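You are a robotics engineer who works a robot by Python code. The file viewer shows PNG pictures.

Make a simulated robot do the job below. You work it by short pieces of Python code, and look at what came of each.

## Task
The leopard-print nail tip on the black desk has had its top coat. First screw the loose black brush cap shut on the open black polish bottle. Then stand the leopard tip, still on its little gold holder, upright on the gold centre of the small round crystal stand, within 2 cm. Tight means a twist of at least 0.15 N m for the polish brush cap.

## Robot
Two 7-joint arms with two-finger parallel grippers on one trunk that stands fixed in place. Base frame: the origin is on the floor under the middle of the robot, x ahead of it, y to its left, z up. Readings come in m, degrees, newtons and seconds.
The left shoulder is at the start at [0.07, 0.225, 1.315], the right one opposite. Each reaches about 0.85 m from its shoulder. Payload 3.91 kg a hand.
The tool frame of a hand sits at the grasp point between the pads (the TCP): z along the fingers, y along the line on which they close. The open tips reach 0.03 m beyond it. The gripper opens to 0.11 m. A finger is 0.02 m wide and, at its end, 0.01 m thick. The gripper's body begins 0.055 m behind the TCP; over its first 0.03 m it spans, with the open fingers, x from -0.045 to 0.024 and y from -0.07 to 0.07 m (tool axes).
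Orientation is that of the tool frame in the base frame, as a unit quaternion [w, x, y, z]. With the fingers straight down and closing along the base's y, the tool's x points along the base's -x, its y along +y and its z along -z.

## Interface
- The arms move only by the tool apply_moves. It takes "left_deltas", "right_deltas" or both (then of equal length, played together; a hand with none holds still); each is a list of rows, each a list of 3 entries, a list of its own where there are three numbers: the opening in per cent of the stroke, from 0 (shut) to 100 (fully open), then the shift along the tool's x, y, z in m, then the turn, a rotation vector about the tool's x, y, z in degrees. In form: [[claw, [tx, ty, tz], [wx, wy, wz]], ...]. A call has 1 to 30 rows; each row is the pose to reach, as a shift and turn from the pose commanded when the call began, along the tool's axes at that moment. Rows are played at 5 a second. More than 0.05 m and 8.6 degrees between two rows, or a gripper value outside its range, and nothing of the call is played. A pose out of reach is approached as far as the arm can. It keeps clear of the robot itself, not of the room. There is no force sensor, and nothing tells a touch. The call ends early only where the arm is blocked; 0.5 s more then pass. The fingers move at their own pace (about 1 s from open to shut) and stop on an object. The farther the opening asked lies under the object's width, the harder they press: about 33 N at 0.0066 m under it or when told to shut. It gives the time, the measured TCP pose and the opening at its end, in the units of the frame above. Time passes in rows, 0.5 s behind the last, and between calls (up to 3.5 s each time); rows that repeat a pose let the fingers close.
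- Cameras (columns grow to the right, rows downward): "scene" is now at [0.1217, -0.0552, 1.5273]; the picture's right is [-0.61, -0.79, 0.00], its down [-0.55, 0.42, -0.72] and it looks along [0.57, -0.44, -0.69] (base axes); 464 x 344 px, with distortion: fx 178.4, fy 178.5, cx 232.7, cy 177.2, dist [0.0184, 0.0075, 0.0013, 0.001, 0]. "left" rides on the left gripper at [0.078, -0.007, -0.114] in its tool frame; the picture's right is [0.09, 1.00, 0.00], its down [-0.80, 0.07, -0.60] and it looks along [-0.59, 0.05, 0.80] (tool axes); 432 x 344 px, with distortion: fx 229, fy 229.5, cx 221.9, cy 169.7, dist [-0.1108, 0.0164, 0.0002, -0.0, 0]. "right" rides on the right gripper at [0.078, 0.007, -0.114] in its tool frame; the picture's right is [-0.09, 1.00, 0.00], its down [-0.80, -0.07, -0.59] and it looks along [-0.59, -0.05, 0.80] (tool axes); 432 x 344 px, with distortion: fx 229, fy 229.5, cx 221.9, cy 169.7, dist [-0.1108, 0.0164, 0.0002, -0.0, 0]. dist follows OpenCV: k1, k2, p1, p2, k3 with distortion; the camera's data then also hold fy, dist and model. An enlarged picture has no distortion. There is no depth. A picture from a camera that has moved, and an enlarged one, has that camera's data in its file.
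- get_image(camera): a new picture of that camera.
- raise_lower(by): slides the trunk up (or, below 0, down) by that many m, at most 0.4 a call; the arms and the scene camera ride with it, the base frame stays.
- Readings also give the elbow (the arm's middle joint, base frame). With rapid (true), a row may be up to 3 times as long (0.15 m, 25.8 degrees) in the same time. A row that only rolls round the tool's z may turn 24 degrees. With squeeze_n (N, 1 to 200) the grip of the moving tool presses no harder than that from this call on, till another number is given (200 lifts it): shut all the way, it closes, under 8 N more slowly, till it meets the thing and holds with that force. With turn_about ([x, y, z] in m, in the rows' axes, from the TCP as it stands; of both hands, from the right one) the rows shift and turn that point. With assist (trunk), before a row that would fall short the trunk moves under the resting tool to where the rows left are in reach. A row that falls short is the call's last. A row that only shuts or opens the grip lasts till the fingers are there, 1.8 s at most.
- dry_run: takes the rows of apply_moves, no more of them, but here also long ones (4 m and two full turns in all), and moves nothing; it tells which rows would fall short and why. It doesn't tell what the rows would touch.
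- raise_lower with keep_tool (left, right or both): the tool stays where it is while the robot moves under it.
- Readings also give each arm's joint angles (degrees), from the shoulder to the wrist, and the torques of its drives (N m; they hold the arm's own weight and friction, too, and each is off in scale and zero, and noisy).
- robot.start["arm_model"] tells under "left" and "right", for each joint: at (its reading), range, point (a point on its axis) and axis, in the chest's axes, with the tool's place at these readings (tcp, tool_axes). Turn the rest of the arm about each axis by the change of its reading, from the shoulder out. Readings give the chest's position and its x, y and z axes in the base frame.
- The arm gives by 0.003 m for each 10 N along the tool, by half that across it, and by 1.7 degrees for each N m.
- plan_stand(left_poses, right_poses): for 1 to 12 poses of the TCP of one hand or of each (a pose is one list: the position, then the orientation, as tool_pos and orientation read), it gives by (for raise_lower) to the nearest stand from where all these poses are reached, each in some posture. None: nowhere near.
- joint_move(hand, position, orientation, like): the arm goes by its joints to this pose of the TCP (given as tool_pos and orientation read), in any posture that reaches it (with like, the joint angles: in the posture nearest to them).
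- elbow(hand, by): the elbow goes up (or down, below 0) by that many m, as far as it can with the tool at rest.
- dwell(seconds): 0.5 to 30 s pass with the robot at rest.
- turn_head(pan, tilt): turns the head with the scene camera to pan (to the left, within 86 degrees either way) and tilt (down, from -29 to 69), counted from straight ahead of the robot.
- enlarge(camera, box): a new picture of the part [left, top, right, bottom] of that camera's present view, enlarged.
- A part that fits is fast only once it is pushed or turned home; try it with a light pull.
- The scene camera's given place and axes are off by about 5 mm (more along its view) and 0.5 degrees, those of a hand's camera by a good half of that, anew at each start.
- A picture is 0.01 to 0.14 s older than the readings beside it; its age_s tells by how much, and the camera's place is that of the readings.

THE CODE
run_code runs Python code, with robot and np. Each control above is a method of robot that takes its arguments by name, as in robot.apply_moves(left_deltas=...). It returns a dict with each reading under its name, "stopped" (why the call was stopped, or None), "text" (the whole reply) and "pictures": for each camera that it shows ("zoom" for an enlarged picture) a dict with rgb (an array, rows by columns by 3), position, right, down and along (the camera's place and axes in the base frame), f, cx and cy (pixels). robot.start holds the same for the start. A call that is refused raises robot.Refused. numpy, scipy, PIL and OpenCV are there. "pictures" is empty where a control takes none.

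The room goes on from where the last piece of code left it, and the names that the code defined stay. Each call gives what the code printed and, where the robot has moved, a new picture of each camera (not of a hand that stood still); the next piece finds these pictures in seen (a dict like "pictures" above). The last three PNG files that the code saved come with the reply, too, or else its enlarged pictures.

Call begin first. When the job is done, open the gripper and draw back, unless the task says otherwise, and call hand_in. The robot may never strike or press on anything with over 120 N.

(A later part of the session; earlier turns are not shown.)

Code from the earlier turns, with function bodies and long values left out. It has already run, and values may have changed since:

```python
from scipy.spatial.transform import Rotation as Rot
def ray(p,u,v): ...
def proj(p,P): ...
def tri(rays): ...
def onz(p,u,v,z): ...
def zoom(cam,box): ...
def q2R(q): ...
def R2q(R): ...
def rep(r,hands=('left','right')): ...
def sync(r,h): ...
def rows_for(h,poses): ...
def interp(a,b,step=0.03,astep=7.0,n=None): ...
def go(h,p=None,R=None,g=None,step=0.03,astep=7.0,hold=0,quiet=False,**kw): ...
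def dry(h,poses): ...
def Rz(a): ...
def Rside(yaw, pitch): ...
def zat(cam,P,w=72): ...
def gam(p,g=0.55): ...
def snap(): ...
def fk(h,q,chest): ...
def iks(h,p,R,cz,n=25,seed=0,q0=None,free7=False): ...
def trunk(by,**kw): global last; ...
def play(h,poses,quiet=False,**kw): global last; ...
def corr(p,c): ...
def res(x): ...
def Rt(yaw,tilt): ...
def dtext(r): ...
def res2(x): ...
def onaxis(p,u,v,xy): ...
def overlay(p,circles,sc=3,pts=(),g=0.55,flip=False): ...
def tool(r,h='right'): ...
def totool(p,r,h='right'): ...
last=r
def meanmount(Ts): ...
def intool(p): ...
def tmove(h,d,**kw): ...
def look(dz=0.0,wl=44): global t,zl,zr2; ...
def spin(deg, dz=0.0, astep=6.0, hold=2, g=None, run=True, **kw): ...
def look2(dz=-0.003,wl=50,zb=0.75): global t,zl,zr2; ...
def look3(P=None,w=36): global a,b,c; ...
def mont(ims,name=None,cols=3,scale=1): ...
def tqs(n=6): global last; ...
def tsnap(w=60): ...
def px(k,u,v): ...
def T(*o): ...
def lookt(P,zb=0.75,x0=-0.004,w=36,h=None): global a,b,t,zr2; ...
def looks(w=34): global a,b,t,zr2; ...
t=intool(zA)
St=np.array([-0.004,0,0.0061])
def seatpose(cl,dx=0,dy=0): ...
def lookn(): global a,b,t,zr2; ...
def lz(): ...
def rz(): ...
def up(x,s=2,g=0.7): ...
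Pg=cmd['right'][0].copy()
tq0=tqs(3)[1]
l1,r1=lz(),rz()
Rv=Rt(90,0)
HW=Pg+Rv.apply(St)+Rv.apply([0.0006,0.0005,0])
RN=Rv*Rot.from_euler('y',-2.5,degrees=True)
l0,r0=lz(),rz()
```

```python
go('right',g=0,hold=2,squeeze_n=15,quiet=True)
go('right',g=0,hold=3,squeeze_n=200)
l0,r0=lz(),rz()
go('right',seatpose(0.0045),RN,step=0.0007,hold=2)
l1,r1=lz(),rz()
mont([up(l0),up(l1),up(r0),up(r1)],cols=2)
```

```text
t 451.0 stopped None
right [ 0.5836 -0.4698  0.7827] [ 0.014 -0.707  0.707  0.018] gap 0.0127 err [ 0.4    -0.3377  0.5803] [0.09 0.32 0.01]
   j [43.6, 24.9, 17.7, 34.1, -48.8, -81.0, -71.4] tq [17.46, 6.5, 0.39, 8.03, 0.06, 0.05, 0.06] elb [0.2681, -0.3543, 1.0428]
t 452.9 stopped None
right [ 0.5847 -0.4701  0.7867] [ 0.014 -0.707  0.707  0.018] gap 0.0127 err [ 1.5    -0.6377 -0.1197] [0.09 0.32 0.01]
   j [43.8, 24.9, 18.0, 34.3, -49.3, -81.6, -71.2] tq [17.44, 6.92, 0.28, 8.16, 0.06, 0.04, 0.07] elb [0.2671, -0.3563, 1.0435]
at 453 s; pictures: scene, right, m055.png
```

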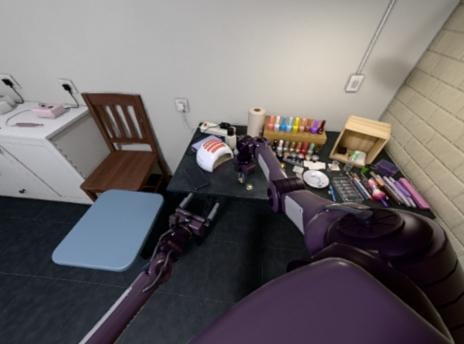

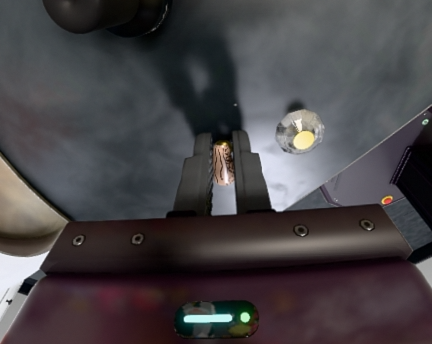

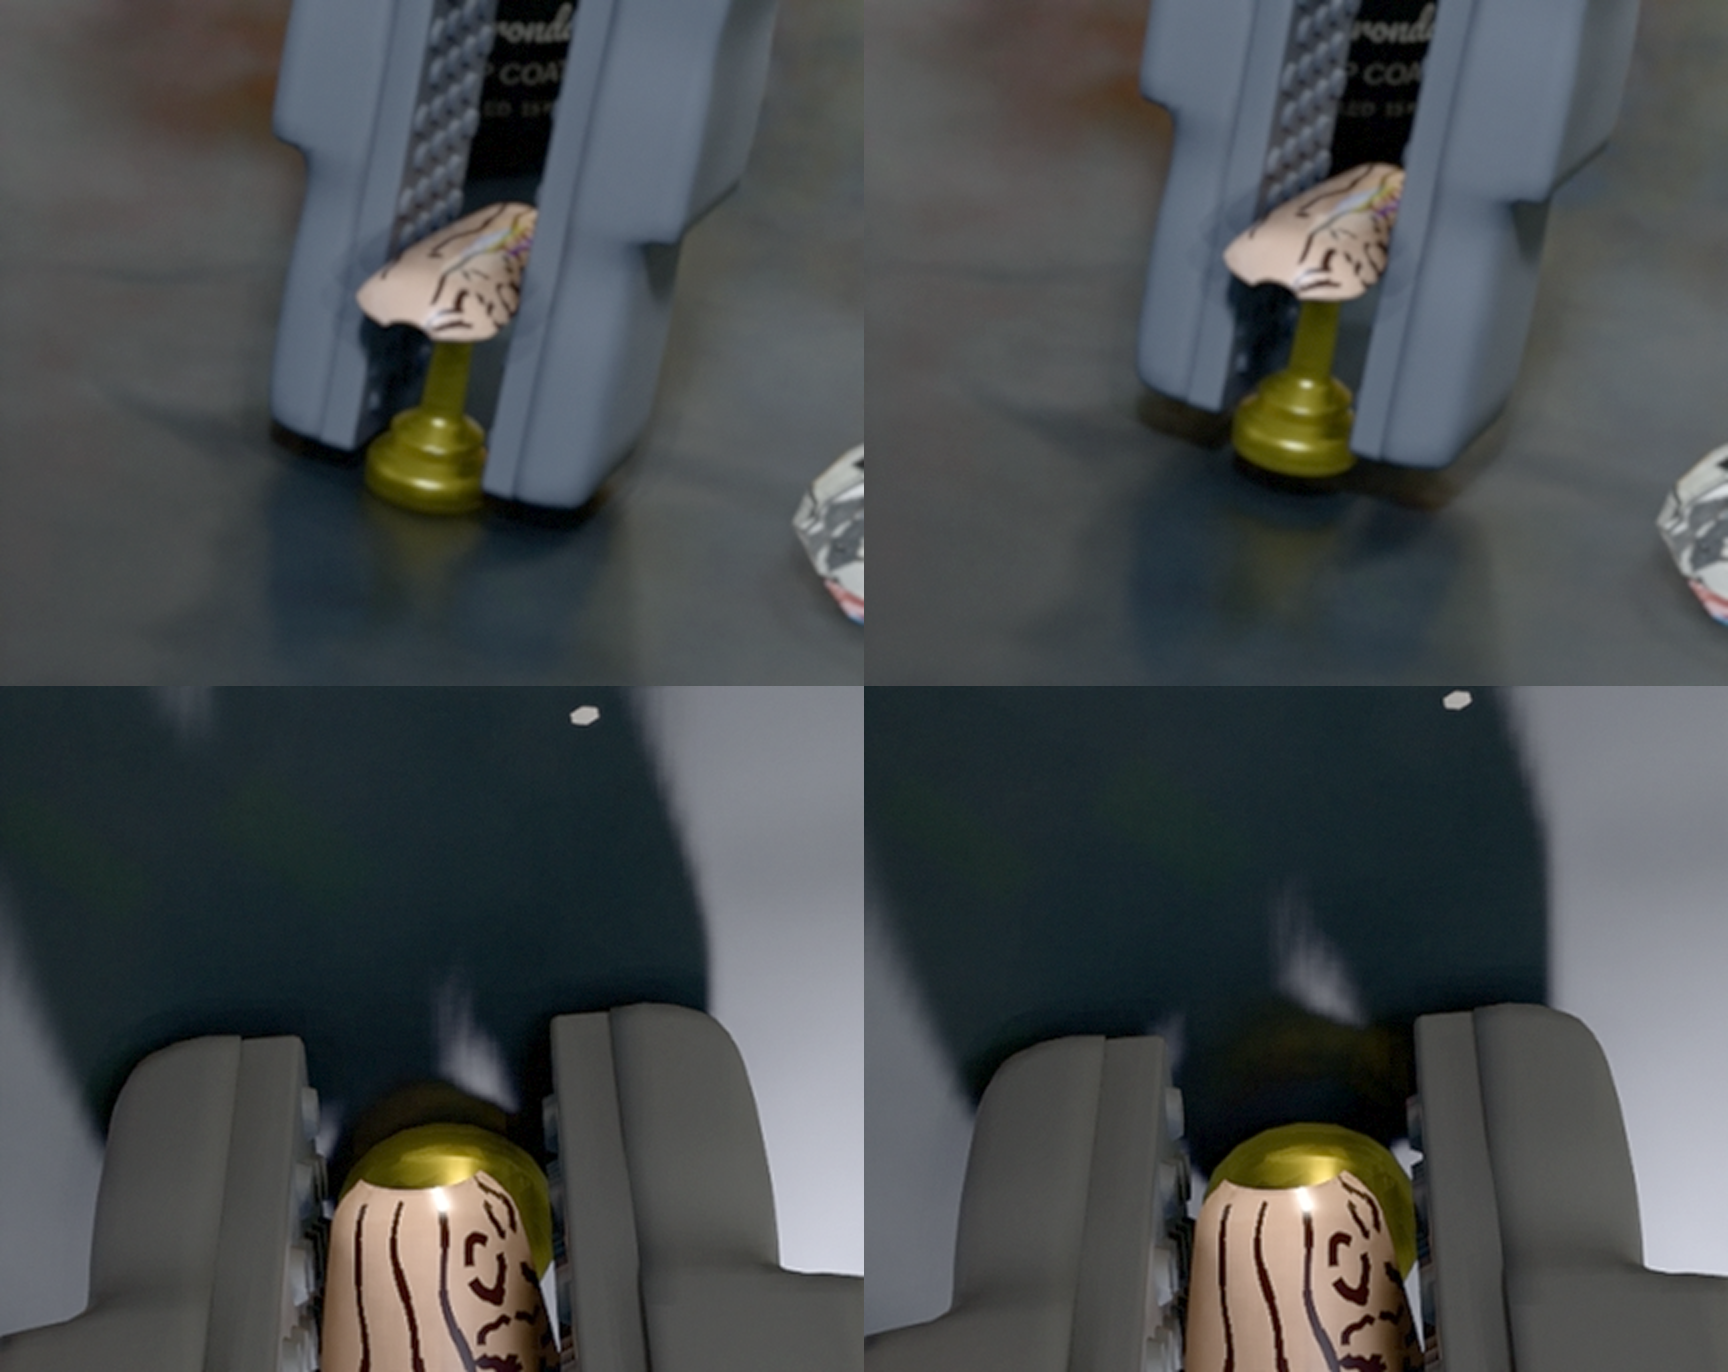

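```python
HW[2]+=0.0157
go('right',seatpose(0.022),RN,step=0.004,quiet=True)
HW[:2]=[0.5300,-0.4735]
go('right',seatpose(0.022),RN,step=0.005,hold=3)
pl=robot.get_image(camera='left')['pictures']['left']; u,v=proj(pl,[0.531,-0.474,0.775])
LB=[int(u)-26,int(v)-21,int(u)+26,int(v)+20]
def lookg(cl):
    global l1,r1,t
    l1,r1=lz(),rz(); t=intool(r1); Bm=RN.inv().as_matrix(); dn=RN.inv().apply([0,0,-1.])
    mont([up(l1),overlay(t,[(St+dn*0.0225,0.0062,Bm),(St+dn*(0.0255+cl),0.0068,Bm)],2,g=0.8)],cols=2)
lookg(0.022)
```

```text
t 457.9 stopped None
right [ 0.5298 -0.477   0.8202] [ 0.014 -0.707  0.707  0.018] gap 0.0127 err [-0.2     0.7623  0.1803] [0.09 0.32 0.01]
   j [36.5, 17.3, 41.0, 53.6, -70.9, -101.0, -61.5] tq [15.52, 7.49, -1.37, 7.77, 0.03, 0.04, 0.07] elb [0.2504, -0.3255, 1.007]
at 458 s; pictures: scene, right, m056.png
```

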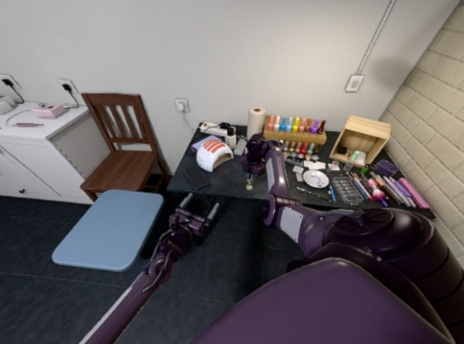

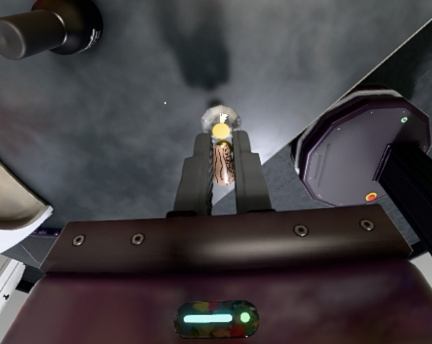

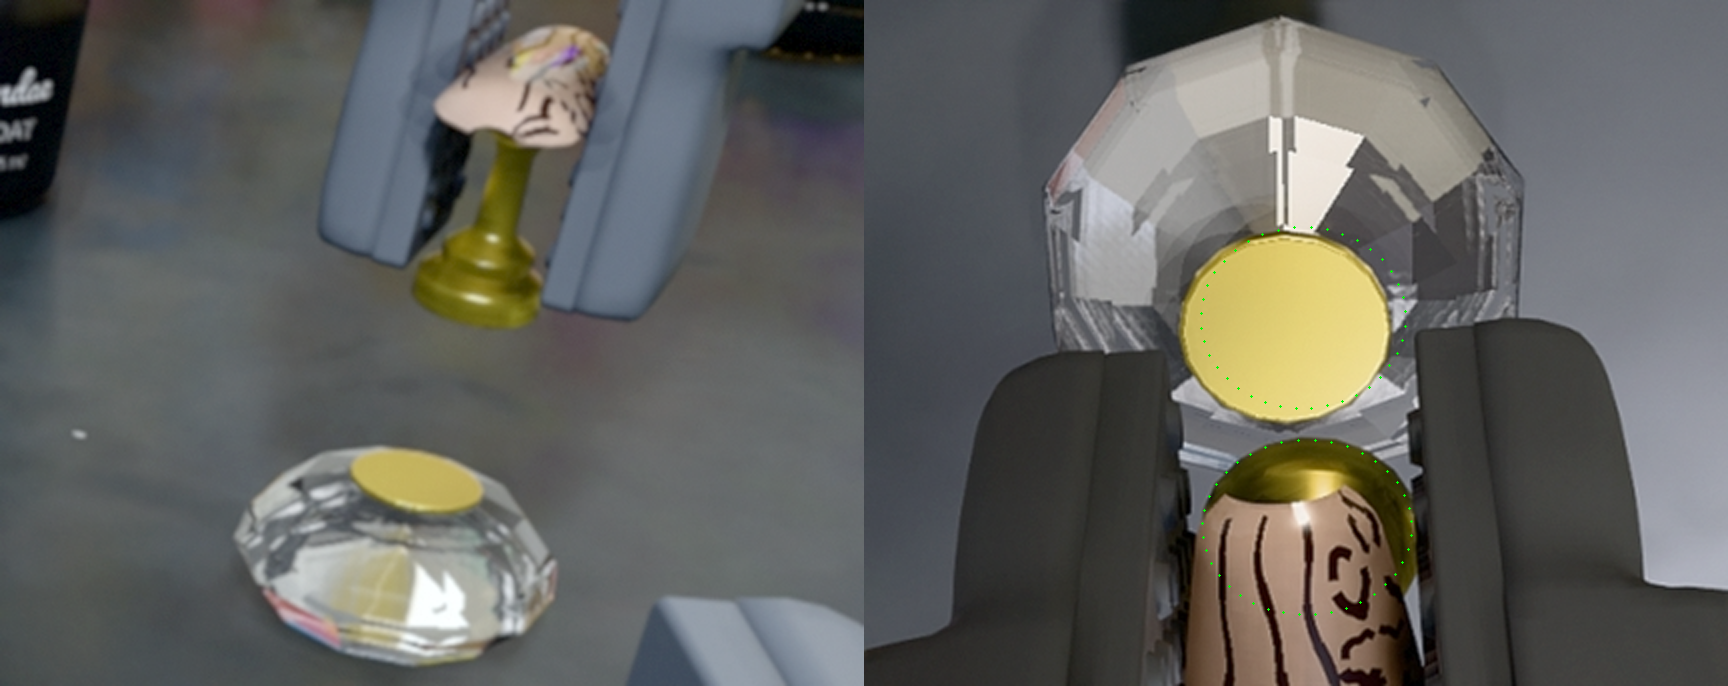

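```python
HW[:2]+=Rt(90,0).apply([-0.0007,-0.0011,0])[:2]
print(HW)
go('right',seatpose(0.022),RN,hold=1)
go('right',seatpose(0.008),RN,step=0.003,hold=2)
lookg(0.008)
print(tqs(4))
```

```text
[ 0.5311 -0.4728  0.7921]
t 458.4 stopped None
right [ 0.531  -0.4774  0.819 ] [ 0.014 -0.707  0.707  0.018] gap 0.0127 err [-0.1    -0.3377 -1.0197] [0.09 0.32 0.01]
   j [36.7, 17.5, 40.6, 53.3, -70.7, -100.8, -61.5] tq [15.51, 7.5, -1.47, 7.55, 0.1, 0.06, 0.07] elb [0.2508, -0.3279, 1.0071]
t 459.9 stopped None
right [ 0.5311 -0.4778  0.8058] [ 0.014 -0.707  0.707  0.018] gap 0.0127 err [ 0.     -0.7377 -0.2197] [0.09 0.32 0.01]
   j [35.3, 19.2, 37.1, 51.7, -68.8, -96.3, -61.5] tq [15.36, 6.92, -0.88, 7.86, 0.06, -0.03, 0.09] elb [0.2432, -0.3368, 1.0067]
(array([10.9525, -3.315 ,  5.9725,  8.485 ,  1.27  ,  0.8275, -0.0075]), array([15.33  ,  7.385 , -0.8775,  7.8825,  0.0625,  0.0325,  0.0675]), np.float64(0.004330127018922198))
at 462 s; pictures: scene, right, m057.png
```

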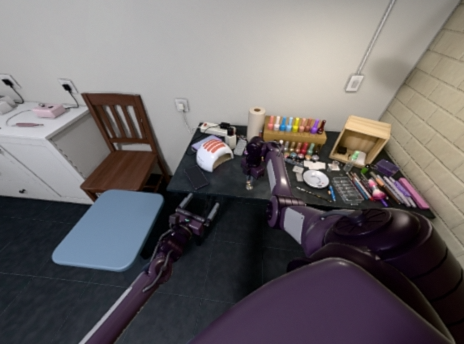

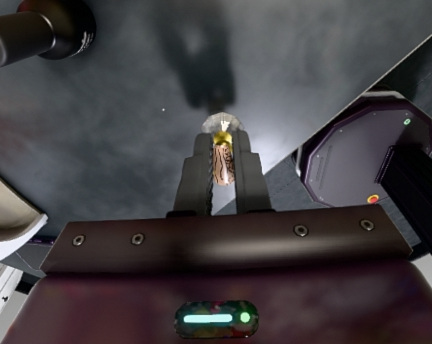

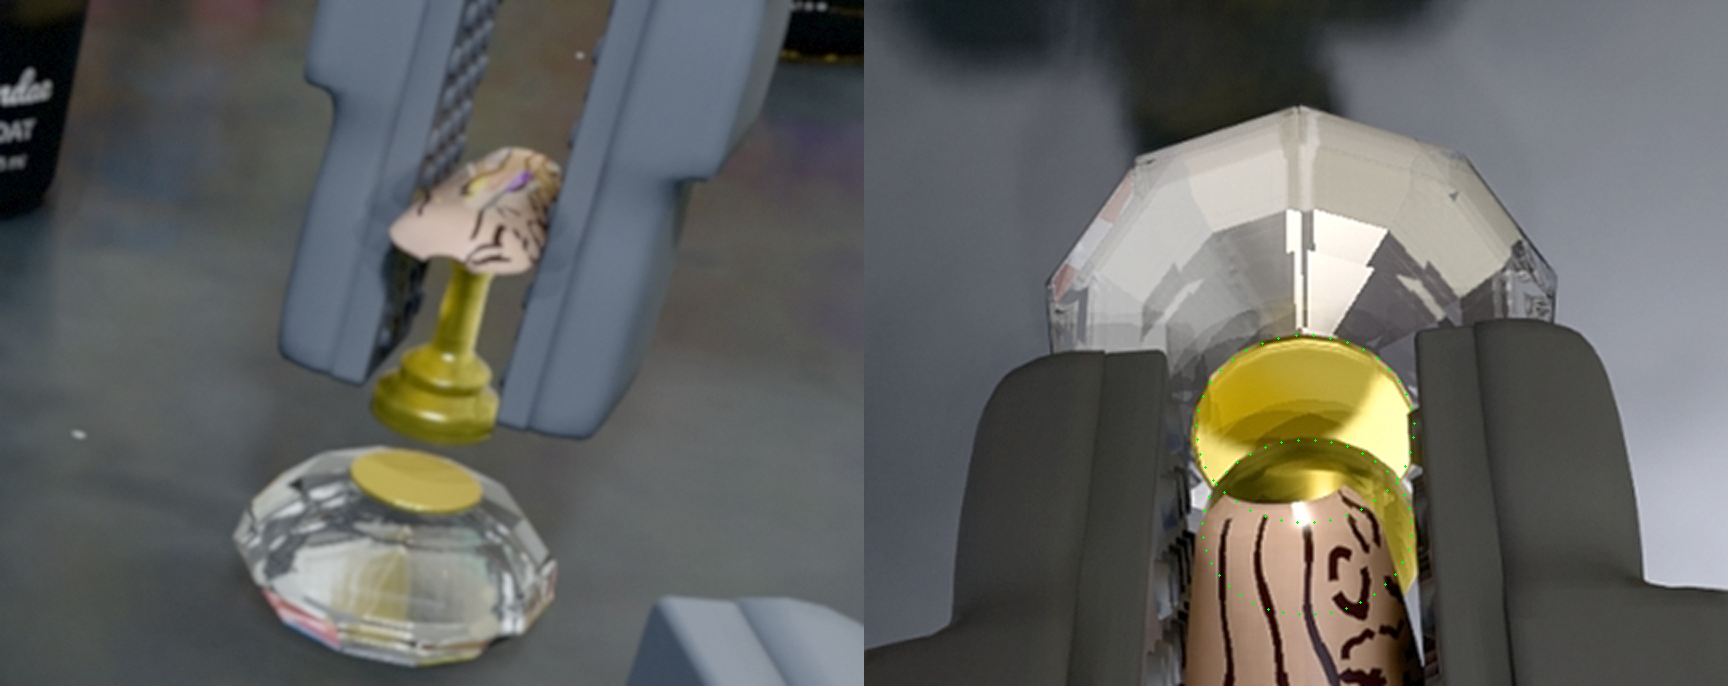

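```python
go('right',seatpose(0.003),RN,step=0.001,hold=2)
lookg(0.003)
print(tqs(4))
```

```text
t 463.9 stopped None
right [ 0.532  -0.4768  0.8021] [ 0.015 -0.706  0.707  0.017] gap 0.0127 err [0.9    0.2623 1.0803] [ 0.09  0.16 -0.08]
   j [34.8, 19.9, 35.7, 51.1, -67.9, -94.6, -61.7] tq [14.74, 7.0, -0.45, 8.12, -0.01, -0.05, 0.09] elb [0.2437, -0.3388, 1.0057]
(array([11.13  , -3.5225,  5.8775,  8.36  ,  1.2425,  0.845 , -0.0125]), array([15.2075,  7.405 , -0.77  ,  7.8525,  0.0675,  0.0375,  0.0675]), np.float64(0.004330127018922198))
at 466 s; pictures: scene, right, m058.png
```

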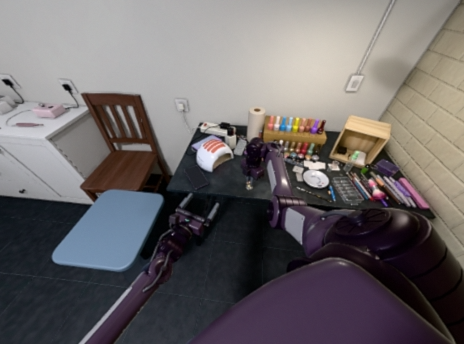

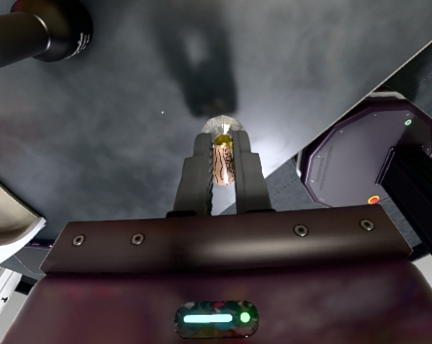

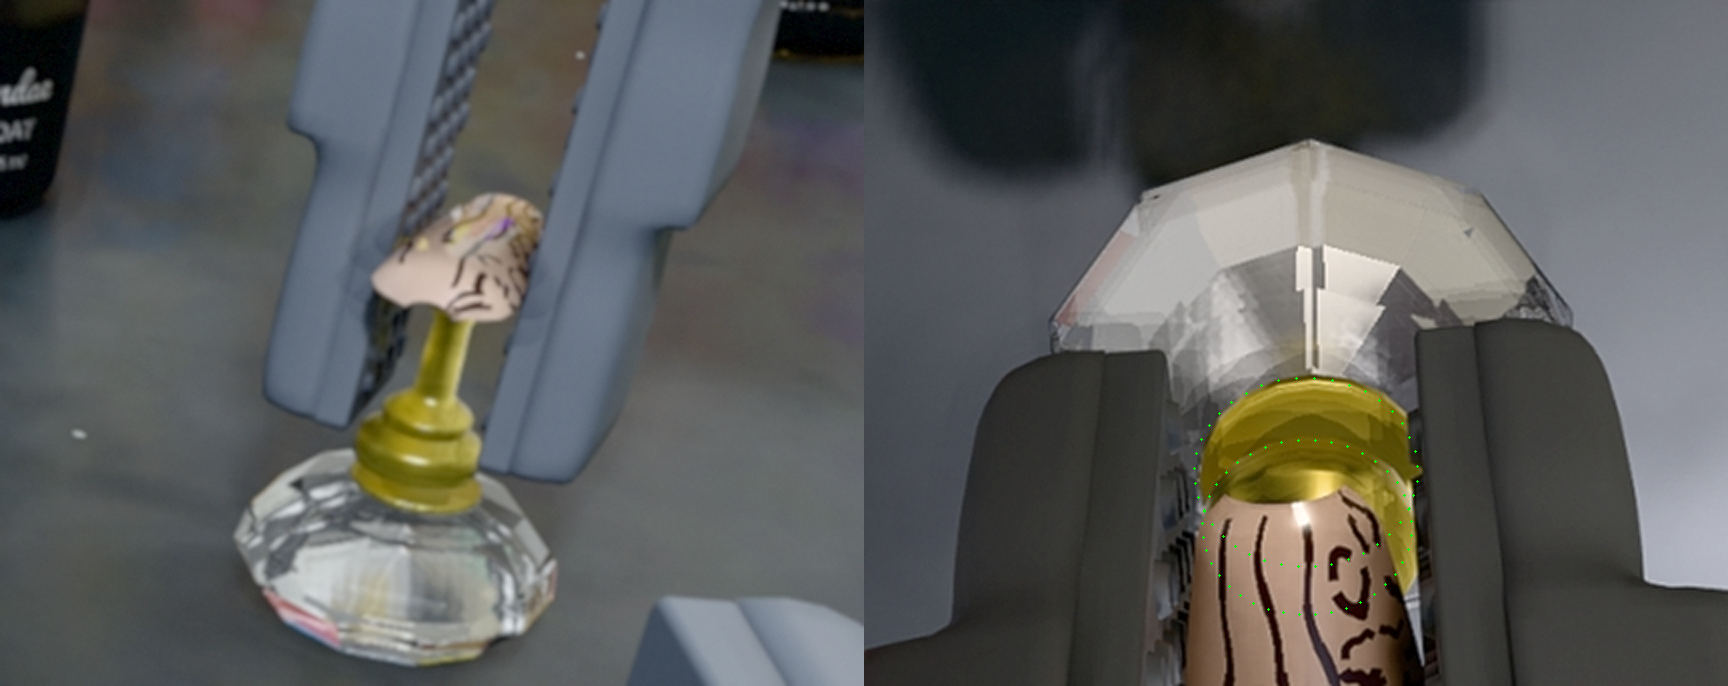

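```python
HW[:2]+=Rt(90,0).apply([0.0,0.0004,0])[:2]
go('right',seatpose(0.0012),RN,step=0.0005,hold=2)
print(tqs(4))
lookg(0.0012)
```

```text
t 467.2 stopped None
right [ 0.5317 -0.4765  0.7991] [ 0.014 -0.707  0.707  0.018] gap 0.0127 err [ 1.      0.5623 -0.1197] [0.09 0.32 0.01]
   j [34.6, 20.0, 35.4, 51.0, -67.8, -94.2, -61.7] tq [15.21, 7.72, -0.67, 7.99, 0.04, 0.03, 0.05] elb [0.2412, -0.339, 1.0061]
(array([11.2225, -3.29  ,  5.94  ,  8.39  ,  1.26  ,  0.8275, -0.015 ]), array([15.3075,  7.415 , -0.6675,  7.945 ,  0.065 ,  0.0525,  0.0675]), np.float64(0.014790199457749039))
at 469 s; pictures: scene, m059.png
```

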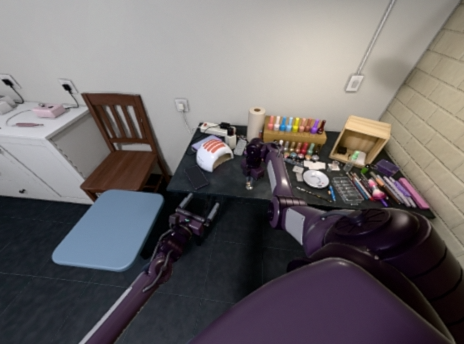

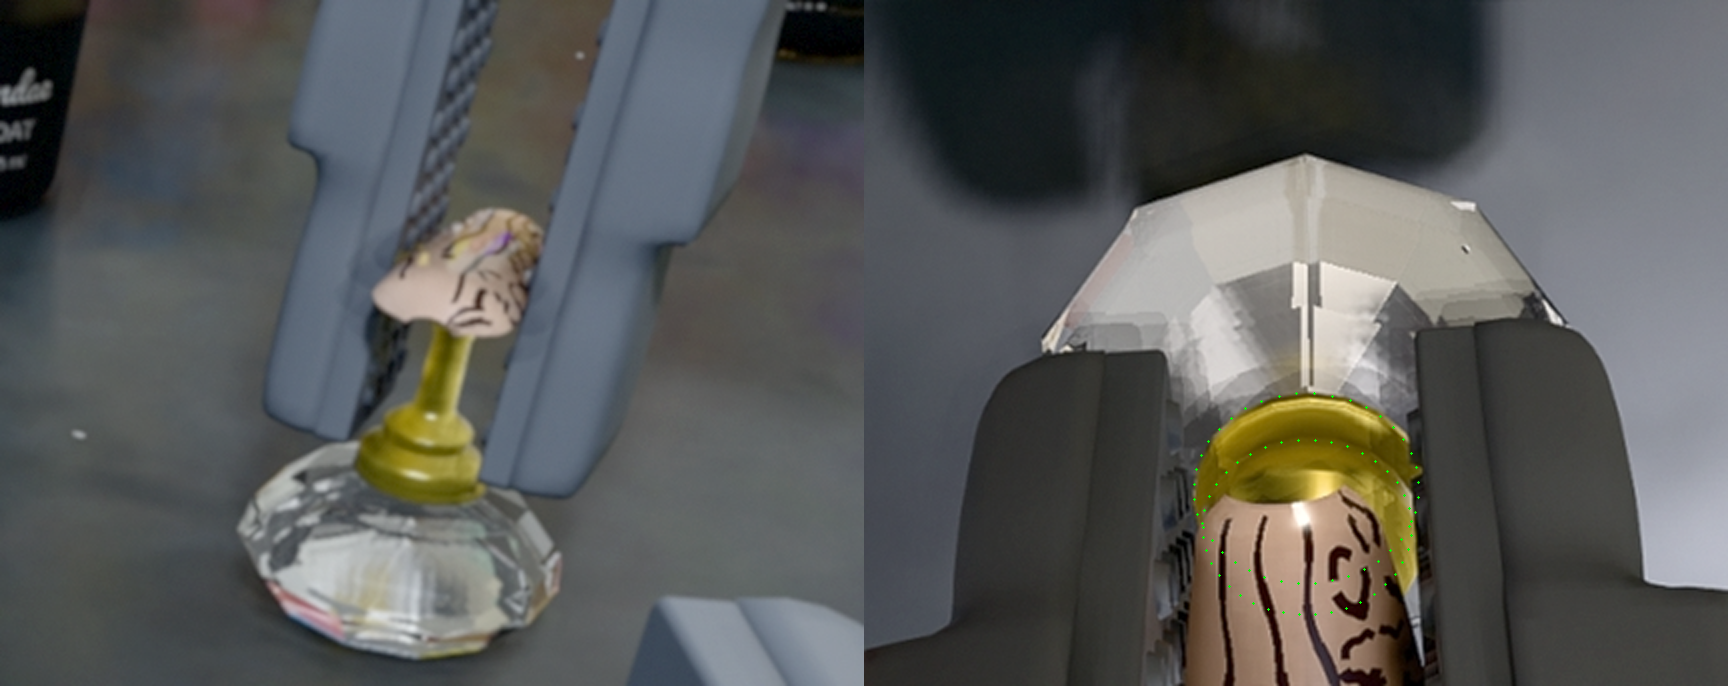

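```python
la=l1
go('right',seatpose(0.0006),RN,step=0.0003,hold=2)
print(tqs(4))
lookg(0.0006)
```

```text
t 470.1 stopped None
right [ 0.5305 -0.4773  0.7985] [ 0.014 -0.707  0.707  0.018] gap 0.0127 err [-0.2    -0.2377 -0.1197] [0.09 0.32 0.01]
   j [34.5, 20.0, 35.2, 51.0, -67.7, -94.0, -61.7] tq [14.94, 7.85, -0.55, 8.07, 0.05, 0.03, 0.08] elb [0.2403, -0.3384, 1.005]
(array([11.0425, -3.3525,  5.9625,  8.3975,  1.24  ,  0.855 , -0.0275]), array([15.255 ,  7.5075, -0.6625,  7.98  ,  0.0525,  0.0425,  0.065 ]), np.float64(0.0050000000000000044))
at 472 s; pictures: scene, m060.png
```

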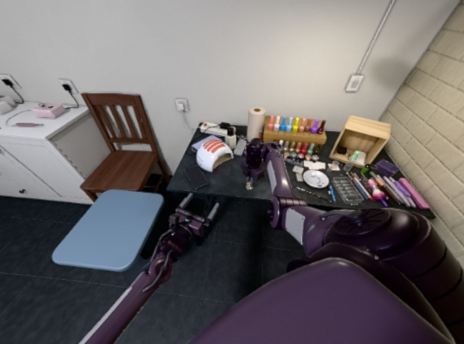

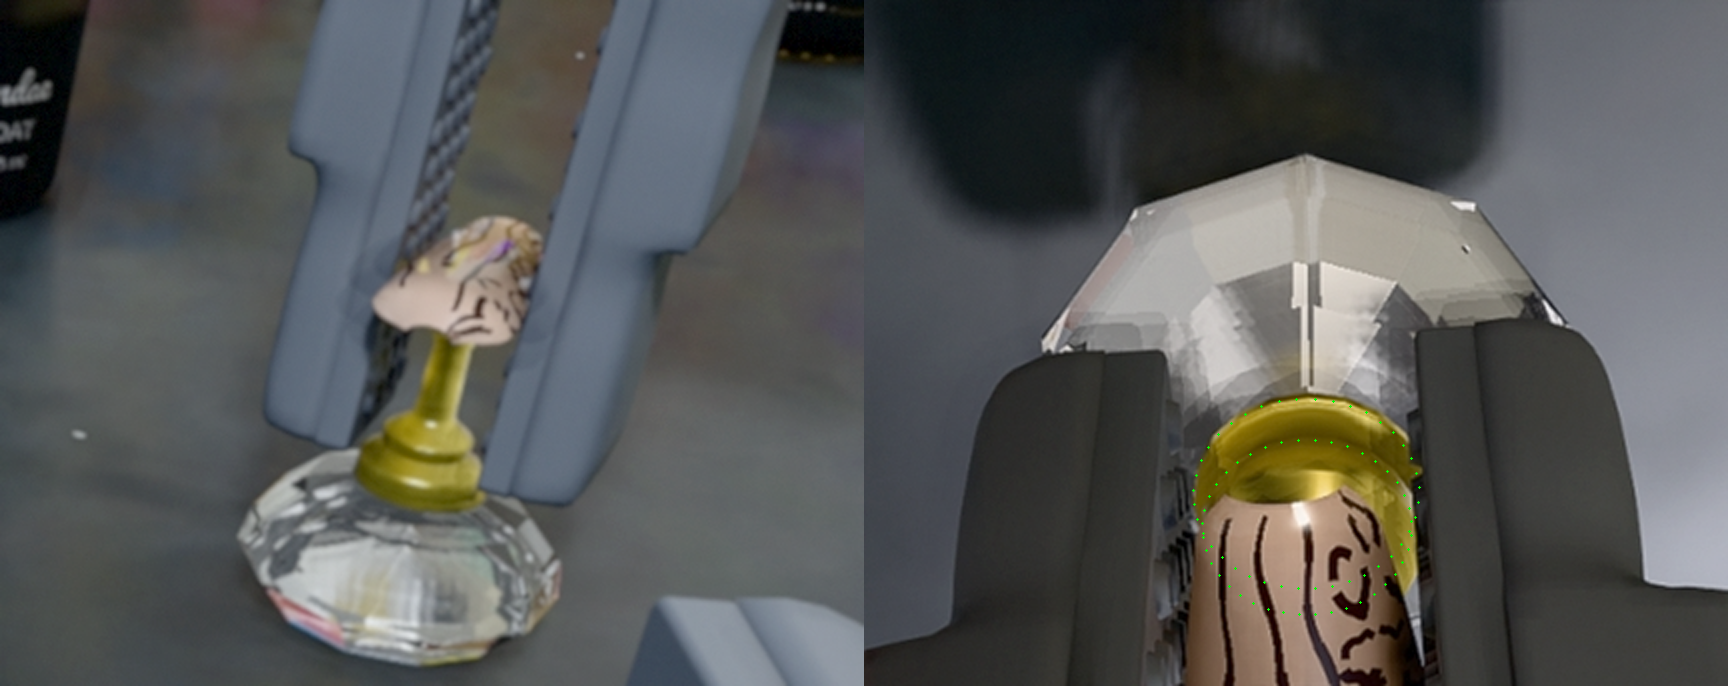

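```python
lb_=l1; rb_=r1
go('right',seatpose(0.00035),RN,step=0.0003,hold=2)
print(tqs(6))
lookg(0.00035)
import cv2
def shift(a,b,box):
    A=cv2.cvtColor(np.asarray(a['rgb'] if isinstance(a,dict) else a),cv2.COLOR_RGB2GRAY).astype(np.float32)
    B=cv2.cvtColor(np.asarray(b['rgb'] if isinstance(b,dict) else b),cv2.COLOR_RGB2GRAY).astype(np.float32)
    h,w=A.shape
    x0,y0,x1,y1=[int(round(v*w/864)) for v in box]
    wm=np.eye(2,3,dtype=np.float32)
    cc,wm=cv2.findTransformECC(A[y0:y1,x0:x1],B[y0:y1,x0:x1],wm,cv2.MOTION_TRANSLATION,(3,100,1e-6))
    return (wm[:,2]*864/w).round(2),round(cc,3)
print('stand',shift(lb_,l1,(230,530,570,680)),'finger',shift(lb_,l1,(540,200,720,500)))
```

```text
t 472.8 stopped None
right [ 0.5305 -0.4773  0.7985] [ 0.014 -0.707  0.707  0.018] gap 0.0127 err [-0.2    -0.2377  0.1303] [0.09 0.32 0.01]
   j [34.5, 20.0, 35.3, 51.0, -67.7, -94.0, -61.7] tq [15.22, 7.65, -0.57, 7.95, 0.06, 0.03, 0.06] elb [0.2403, -0.3384, 1.005]
(array([11.1033, -3.4433,  5.975 ,  8.4467,  1.26  ,  0.8417, -0.015 ]), array([15.2567,  7.555 , -0.6683,  7.9417,  0.075 ,  0.04  ,  0.0683]), np.float64(0.008975274678557509))
stand (array([-0.1 , -0.29], dtype=float32), 0.999) finger (array([-0.05, -0.28], dtype=float32), 0.997)
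at 476 s; pictures: scene, m061.png
```

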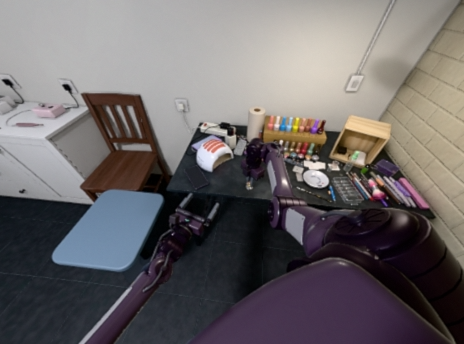

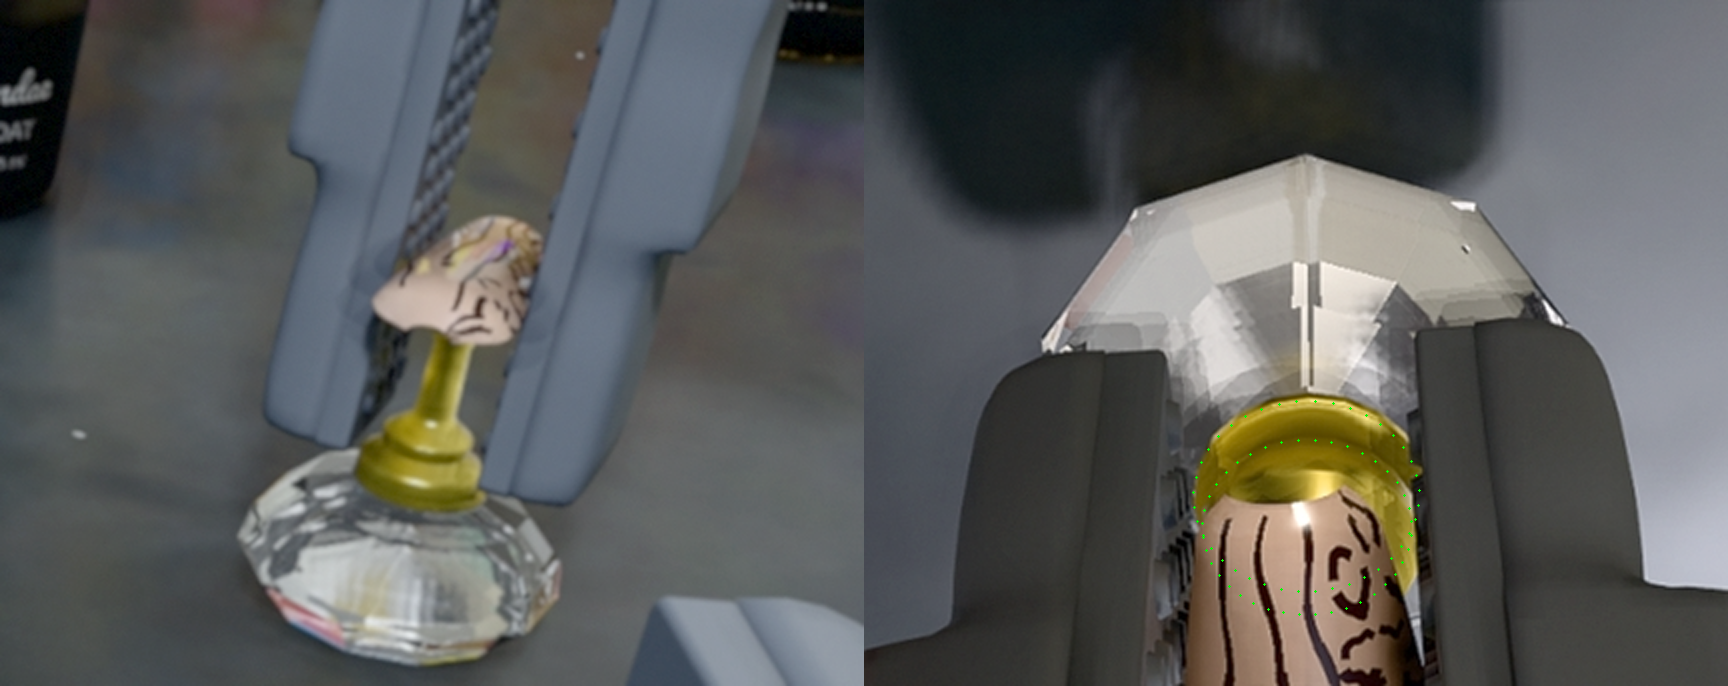

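```python
lb_=l1
go('right',g=0,hold=2,squeeze_n=5)
a1,b1=lz(),rz()
go('right',g=0,hold=2,squeeze_n=1.5)
a2,b2=lz(),rz()
print(tqs(3))
mont([up(a1),up(b1),up(a2),up(b2)],cols=2)
```

```text
t 476.6 stopped None
right [ 0.5303 -0.4762  0.7989] [ 0.015 -0.706  0.708  0.014] gap 0.0134 err [-0.4     0.8623  0.5303] [-0.15 -0.08 -0.16]
   j [34.1, 19.9, 35.2, 51.7, -67.9, -93.8, -61.5] tq [14.52, 7.88, -0.76, 7.8, 0.1, 0.09, 0.04] elb [0.2369, -0.338, 1.0006]
t 477.3 stopped None
right [ 0.5312 -0.4776  0.7988] [ 0.015 -0.706  0.708  0.014] gap 0.0133 err [ 0.5    -0.5377  0.4303] [-0.15 -0.08 -0.16]
   j [34.3, 20.1, 35.1, 51.3, -67.7, -93.7, -61.6] tq [14.5, 7.32, -0.7, 8.06, 0.05, 0.08, 0.08] elb [0.2417, -0.3388, 1.0056]
(array([11.1033, -3.34  ,  5.9333,  8.5033,  1.2367,  0.8133, -0.01  ]), array([15.0433,  7.5033, -0.63  ,  7.84  ,  0.0667,  0.0467,  0.0667]), np.float64(0.004714045207910321))
at 479 s; pictures: scene, m062.png
```

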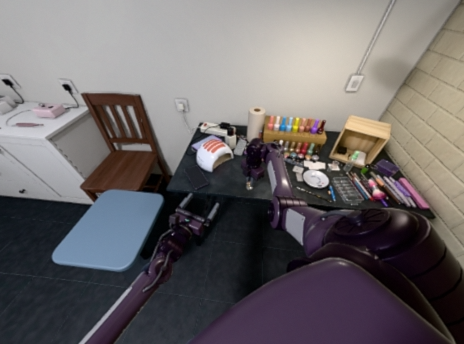

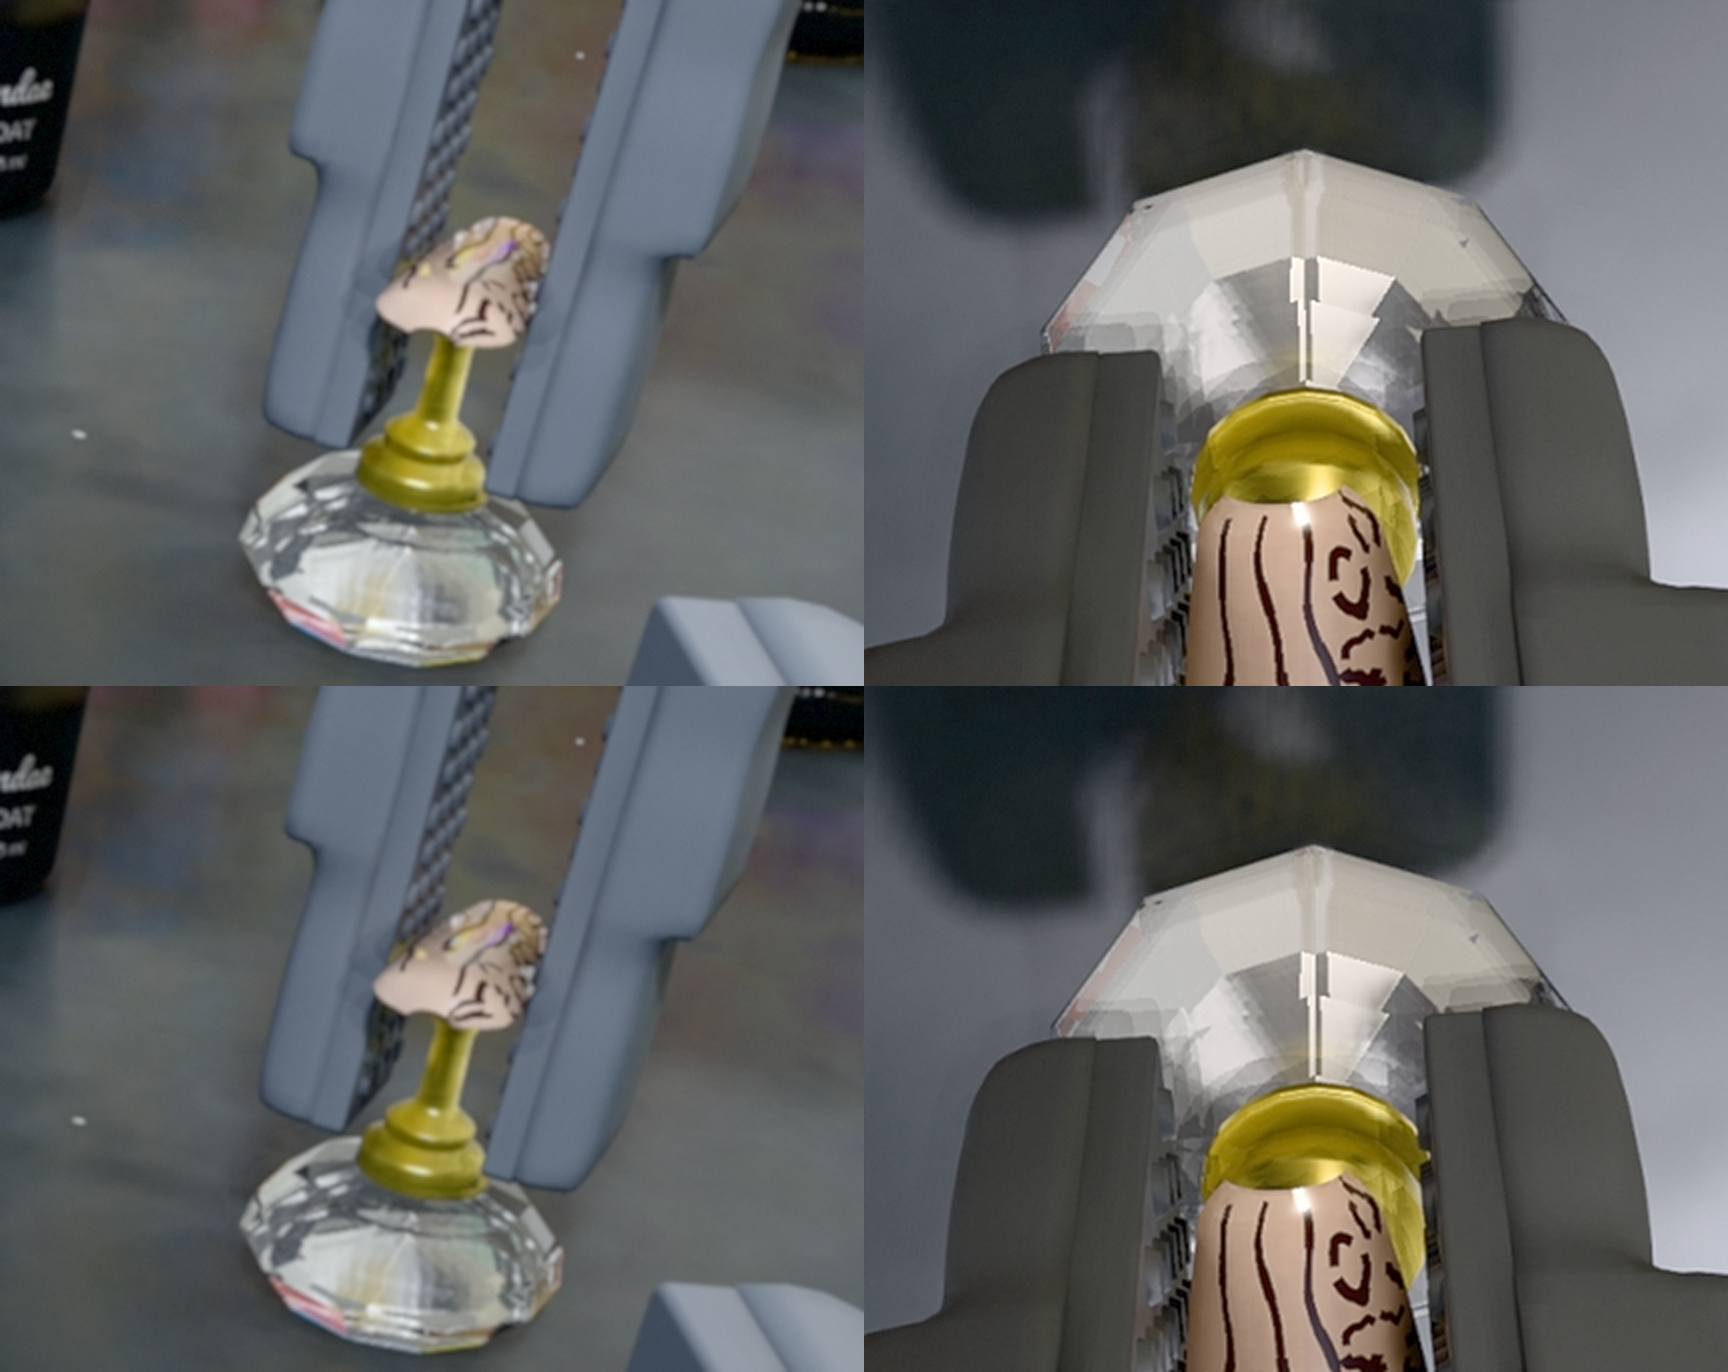

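```python
lookg(0.0)
print(St)
import glob; print(sorted(glob.glob('m0*.png'))[-30:])
```

```text
[-0.004   0.      0.0061]
['m034.png', 'm035.png', 'm036.png', 'm037.png', 'm038.png', 'm039.png', 'm040.png', 'm041.png', 'm042.png', 'm043.png', 'm044.png', 'm045.png', 'm046.png', 'm047.png', 'm048.png', 'm049.png', 'm050.png', 'm051.png', 'm052.png', 'm053.png', 'm054.png', 'm055.png', 'm056.png', 'm057.png', 'm058.png', 'm059.png', 'm060.png', 'm061.png', 'm062.png', 'm063.png']
at 479 s; pictures: m063.png
```

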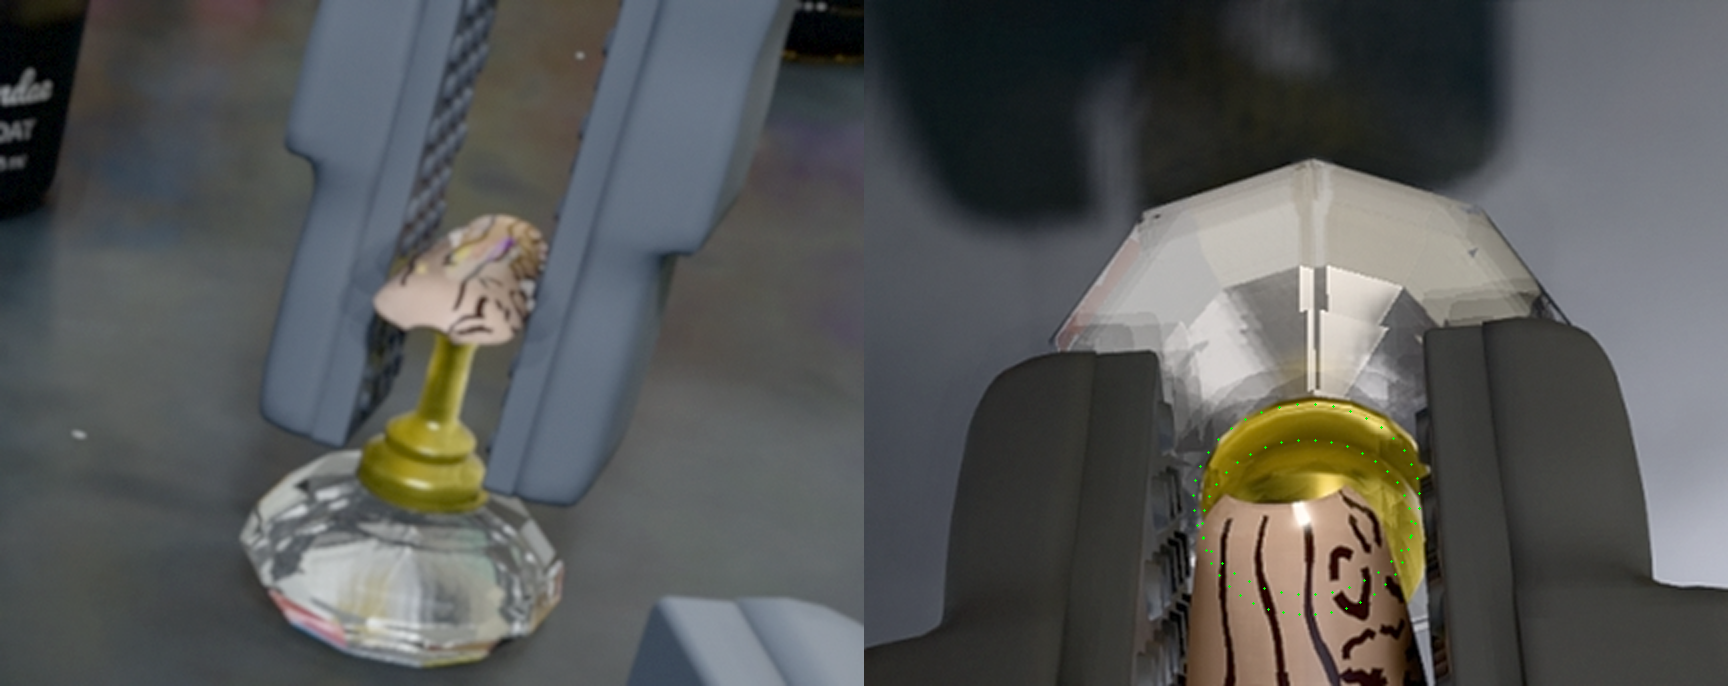

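```python
HW[:2]+=Rt(90,0).apply([0.0,0.0004,0])[:2]
go('right',seatpose(0.00035),RN,step=0.0003,hold=2)
print(tqs(3))
lookg(0.0)
```

```text
t 479.7 stopped None
right [ 0.5312 -0.4775  0.7988] [ 0.015 -0.706  0.708  0.014] gap 0.0133 err [ 0.9    -0.4377  0.4303] [-0.15 -0.08 -0.16]
   j [34.3, 20.1, 35.1, 51.3, -67.7, -93.7, -61.6] tq [15.03, 7.45, -0.64, 7.87, 0.07, 0.05, 0.08] elb [0.2417, -0.3388, 1.0056]
(array([11.22  , -3.3967,  5.9733,  8.58  ,  1.27  ,  0.83  , -0.0233]), array([15.1433,  7.4367, -0.6833,  7.88  ,  0.07  ,  0.04  ,  0.06  ]), np.float64(0.008164965809277263))
at 481 s; pictures: scene, m064.png
```

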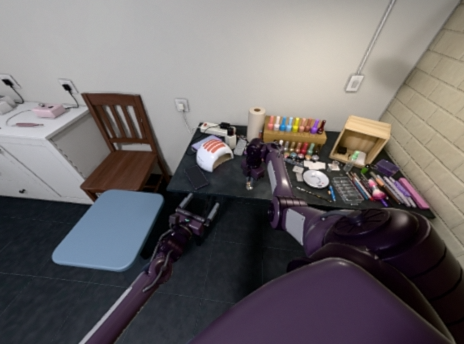

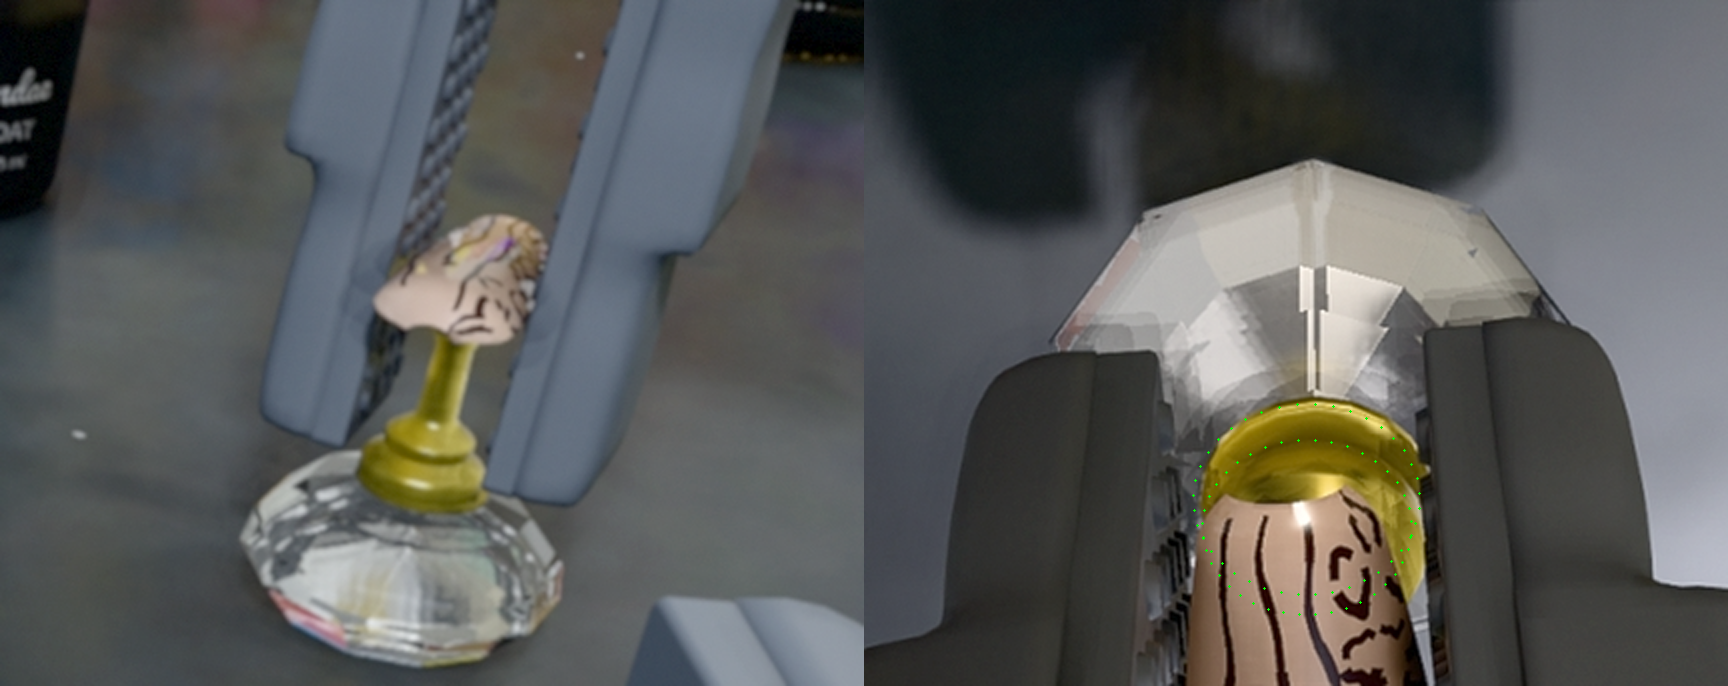

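```python
r0=r1
HW[:2]+=Rt(90,0).apply([0.0,0.0003,0])[:2]
go('right',seatpose(0.00035),RN,step=0.0003,hold=2)
print(tqs(3))
lookg(0.0)
print(shift(r0,r1,(300,150,600,330)))
```

```text
t 481.9 stopped None
right [ 0.5311 -0.4775  0.7988] [ 0.015 -0.706  0.708  0.014] gap 0.0133 err [ 1.1    -0.4377  0.4303] [-0.15 -0.08 -0.16]
   j [34.3, 20.1, 35.1, 51.3, -67.7, -93.7, -61.6] tq [15.2, 7.65, -0.69, 7.87, 0.06, 0.03, 0.05] elb [0.2417, -0.3388, 1.0056]
(array([10.96  , -3.4433,  5.8667,  8.5067,  1.2333,  0.8333, -0.0067]), array([15.1033,  7.57  , -0.6333,  7.9433,  0.0733,  0.0533,  0.0667]), np.float64(0.012472191289246471))
(array([-0.02, -0.02], dtype=float32), 1.0)
at 483 s; pictures: scene, m065.png
```

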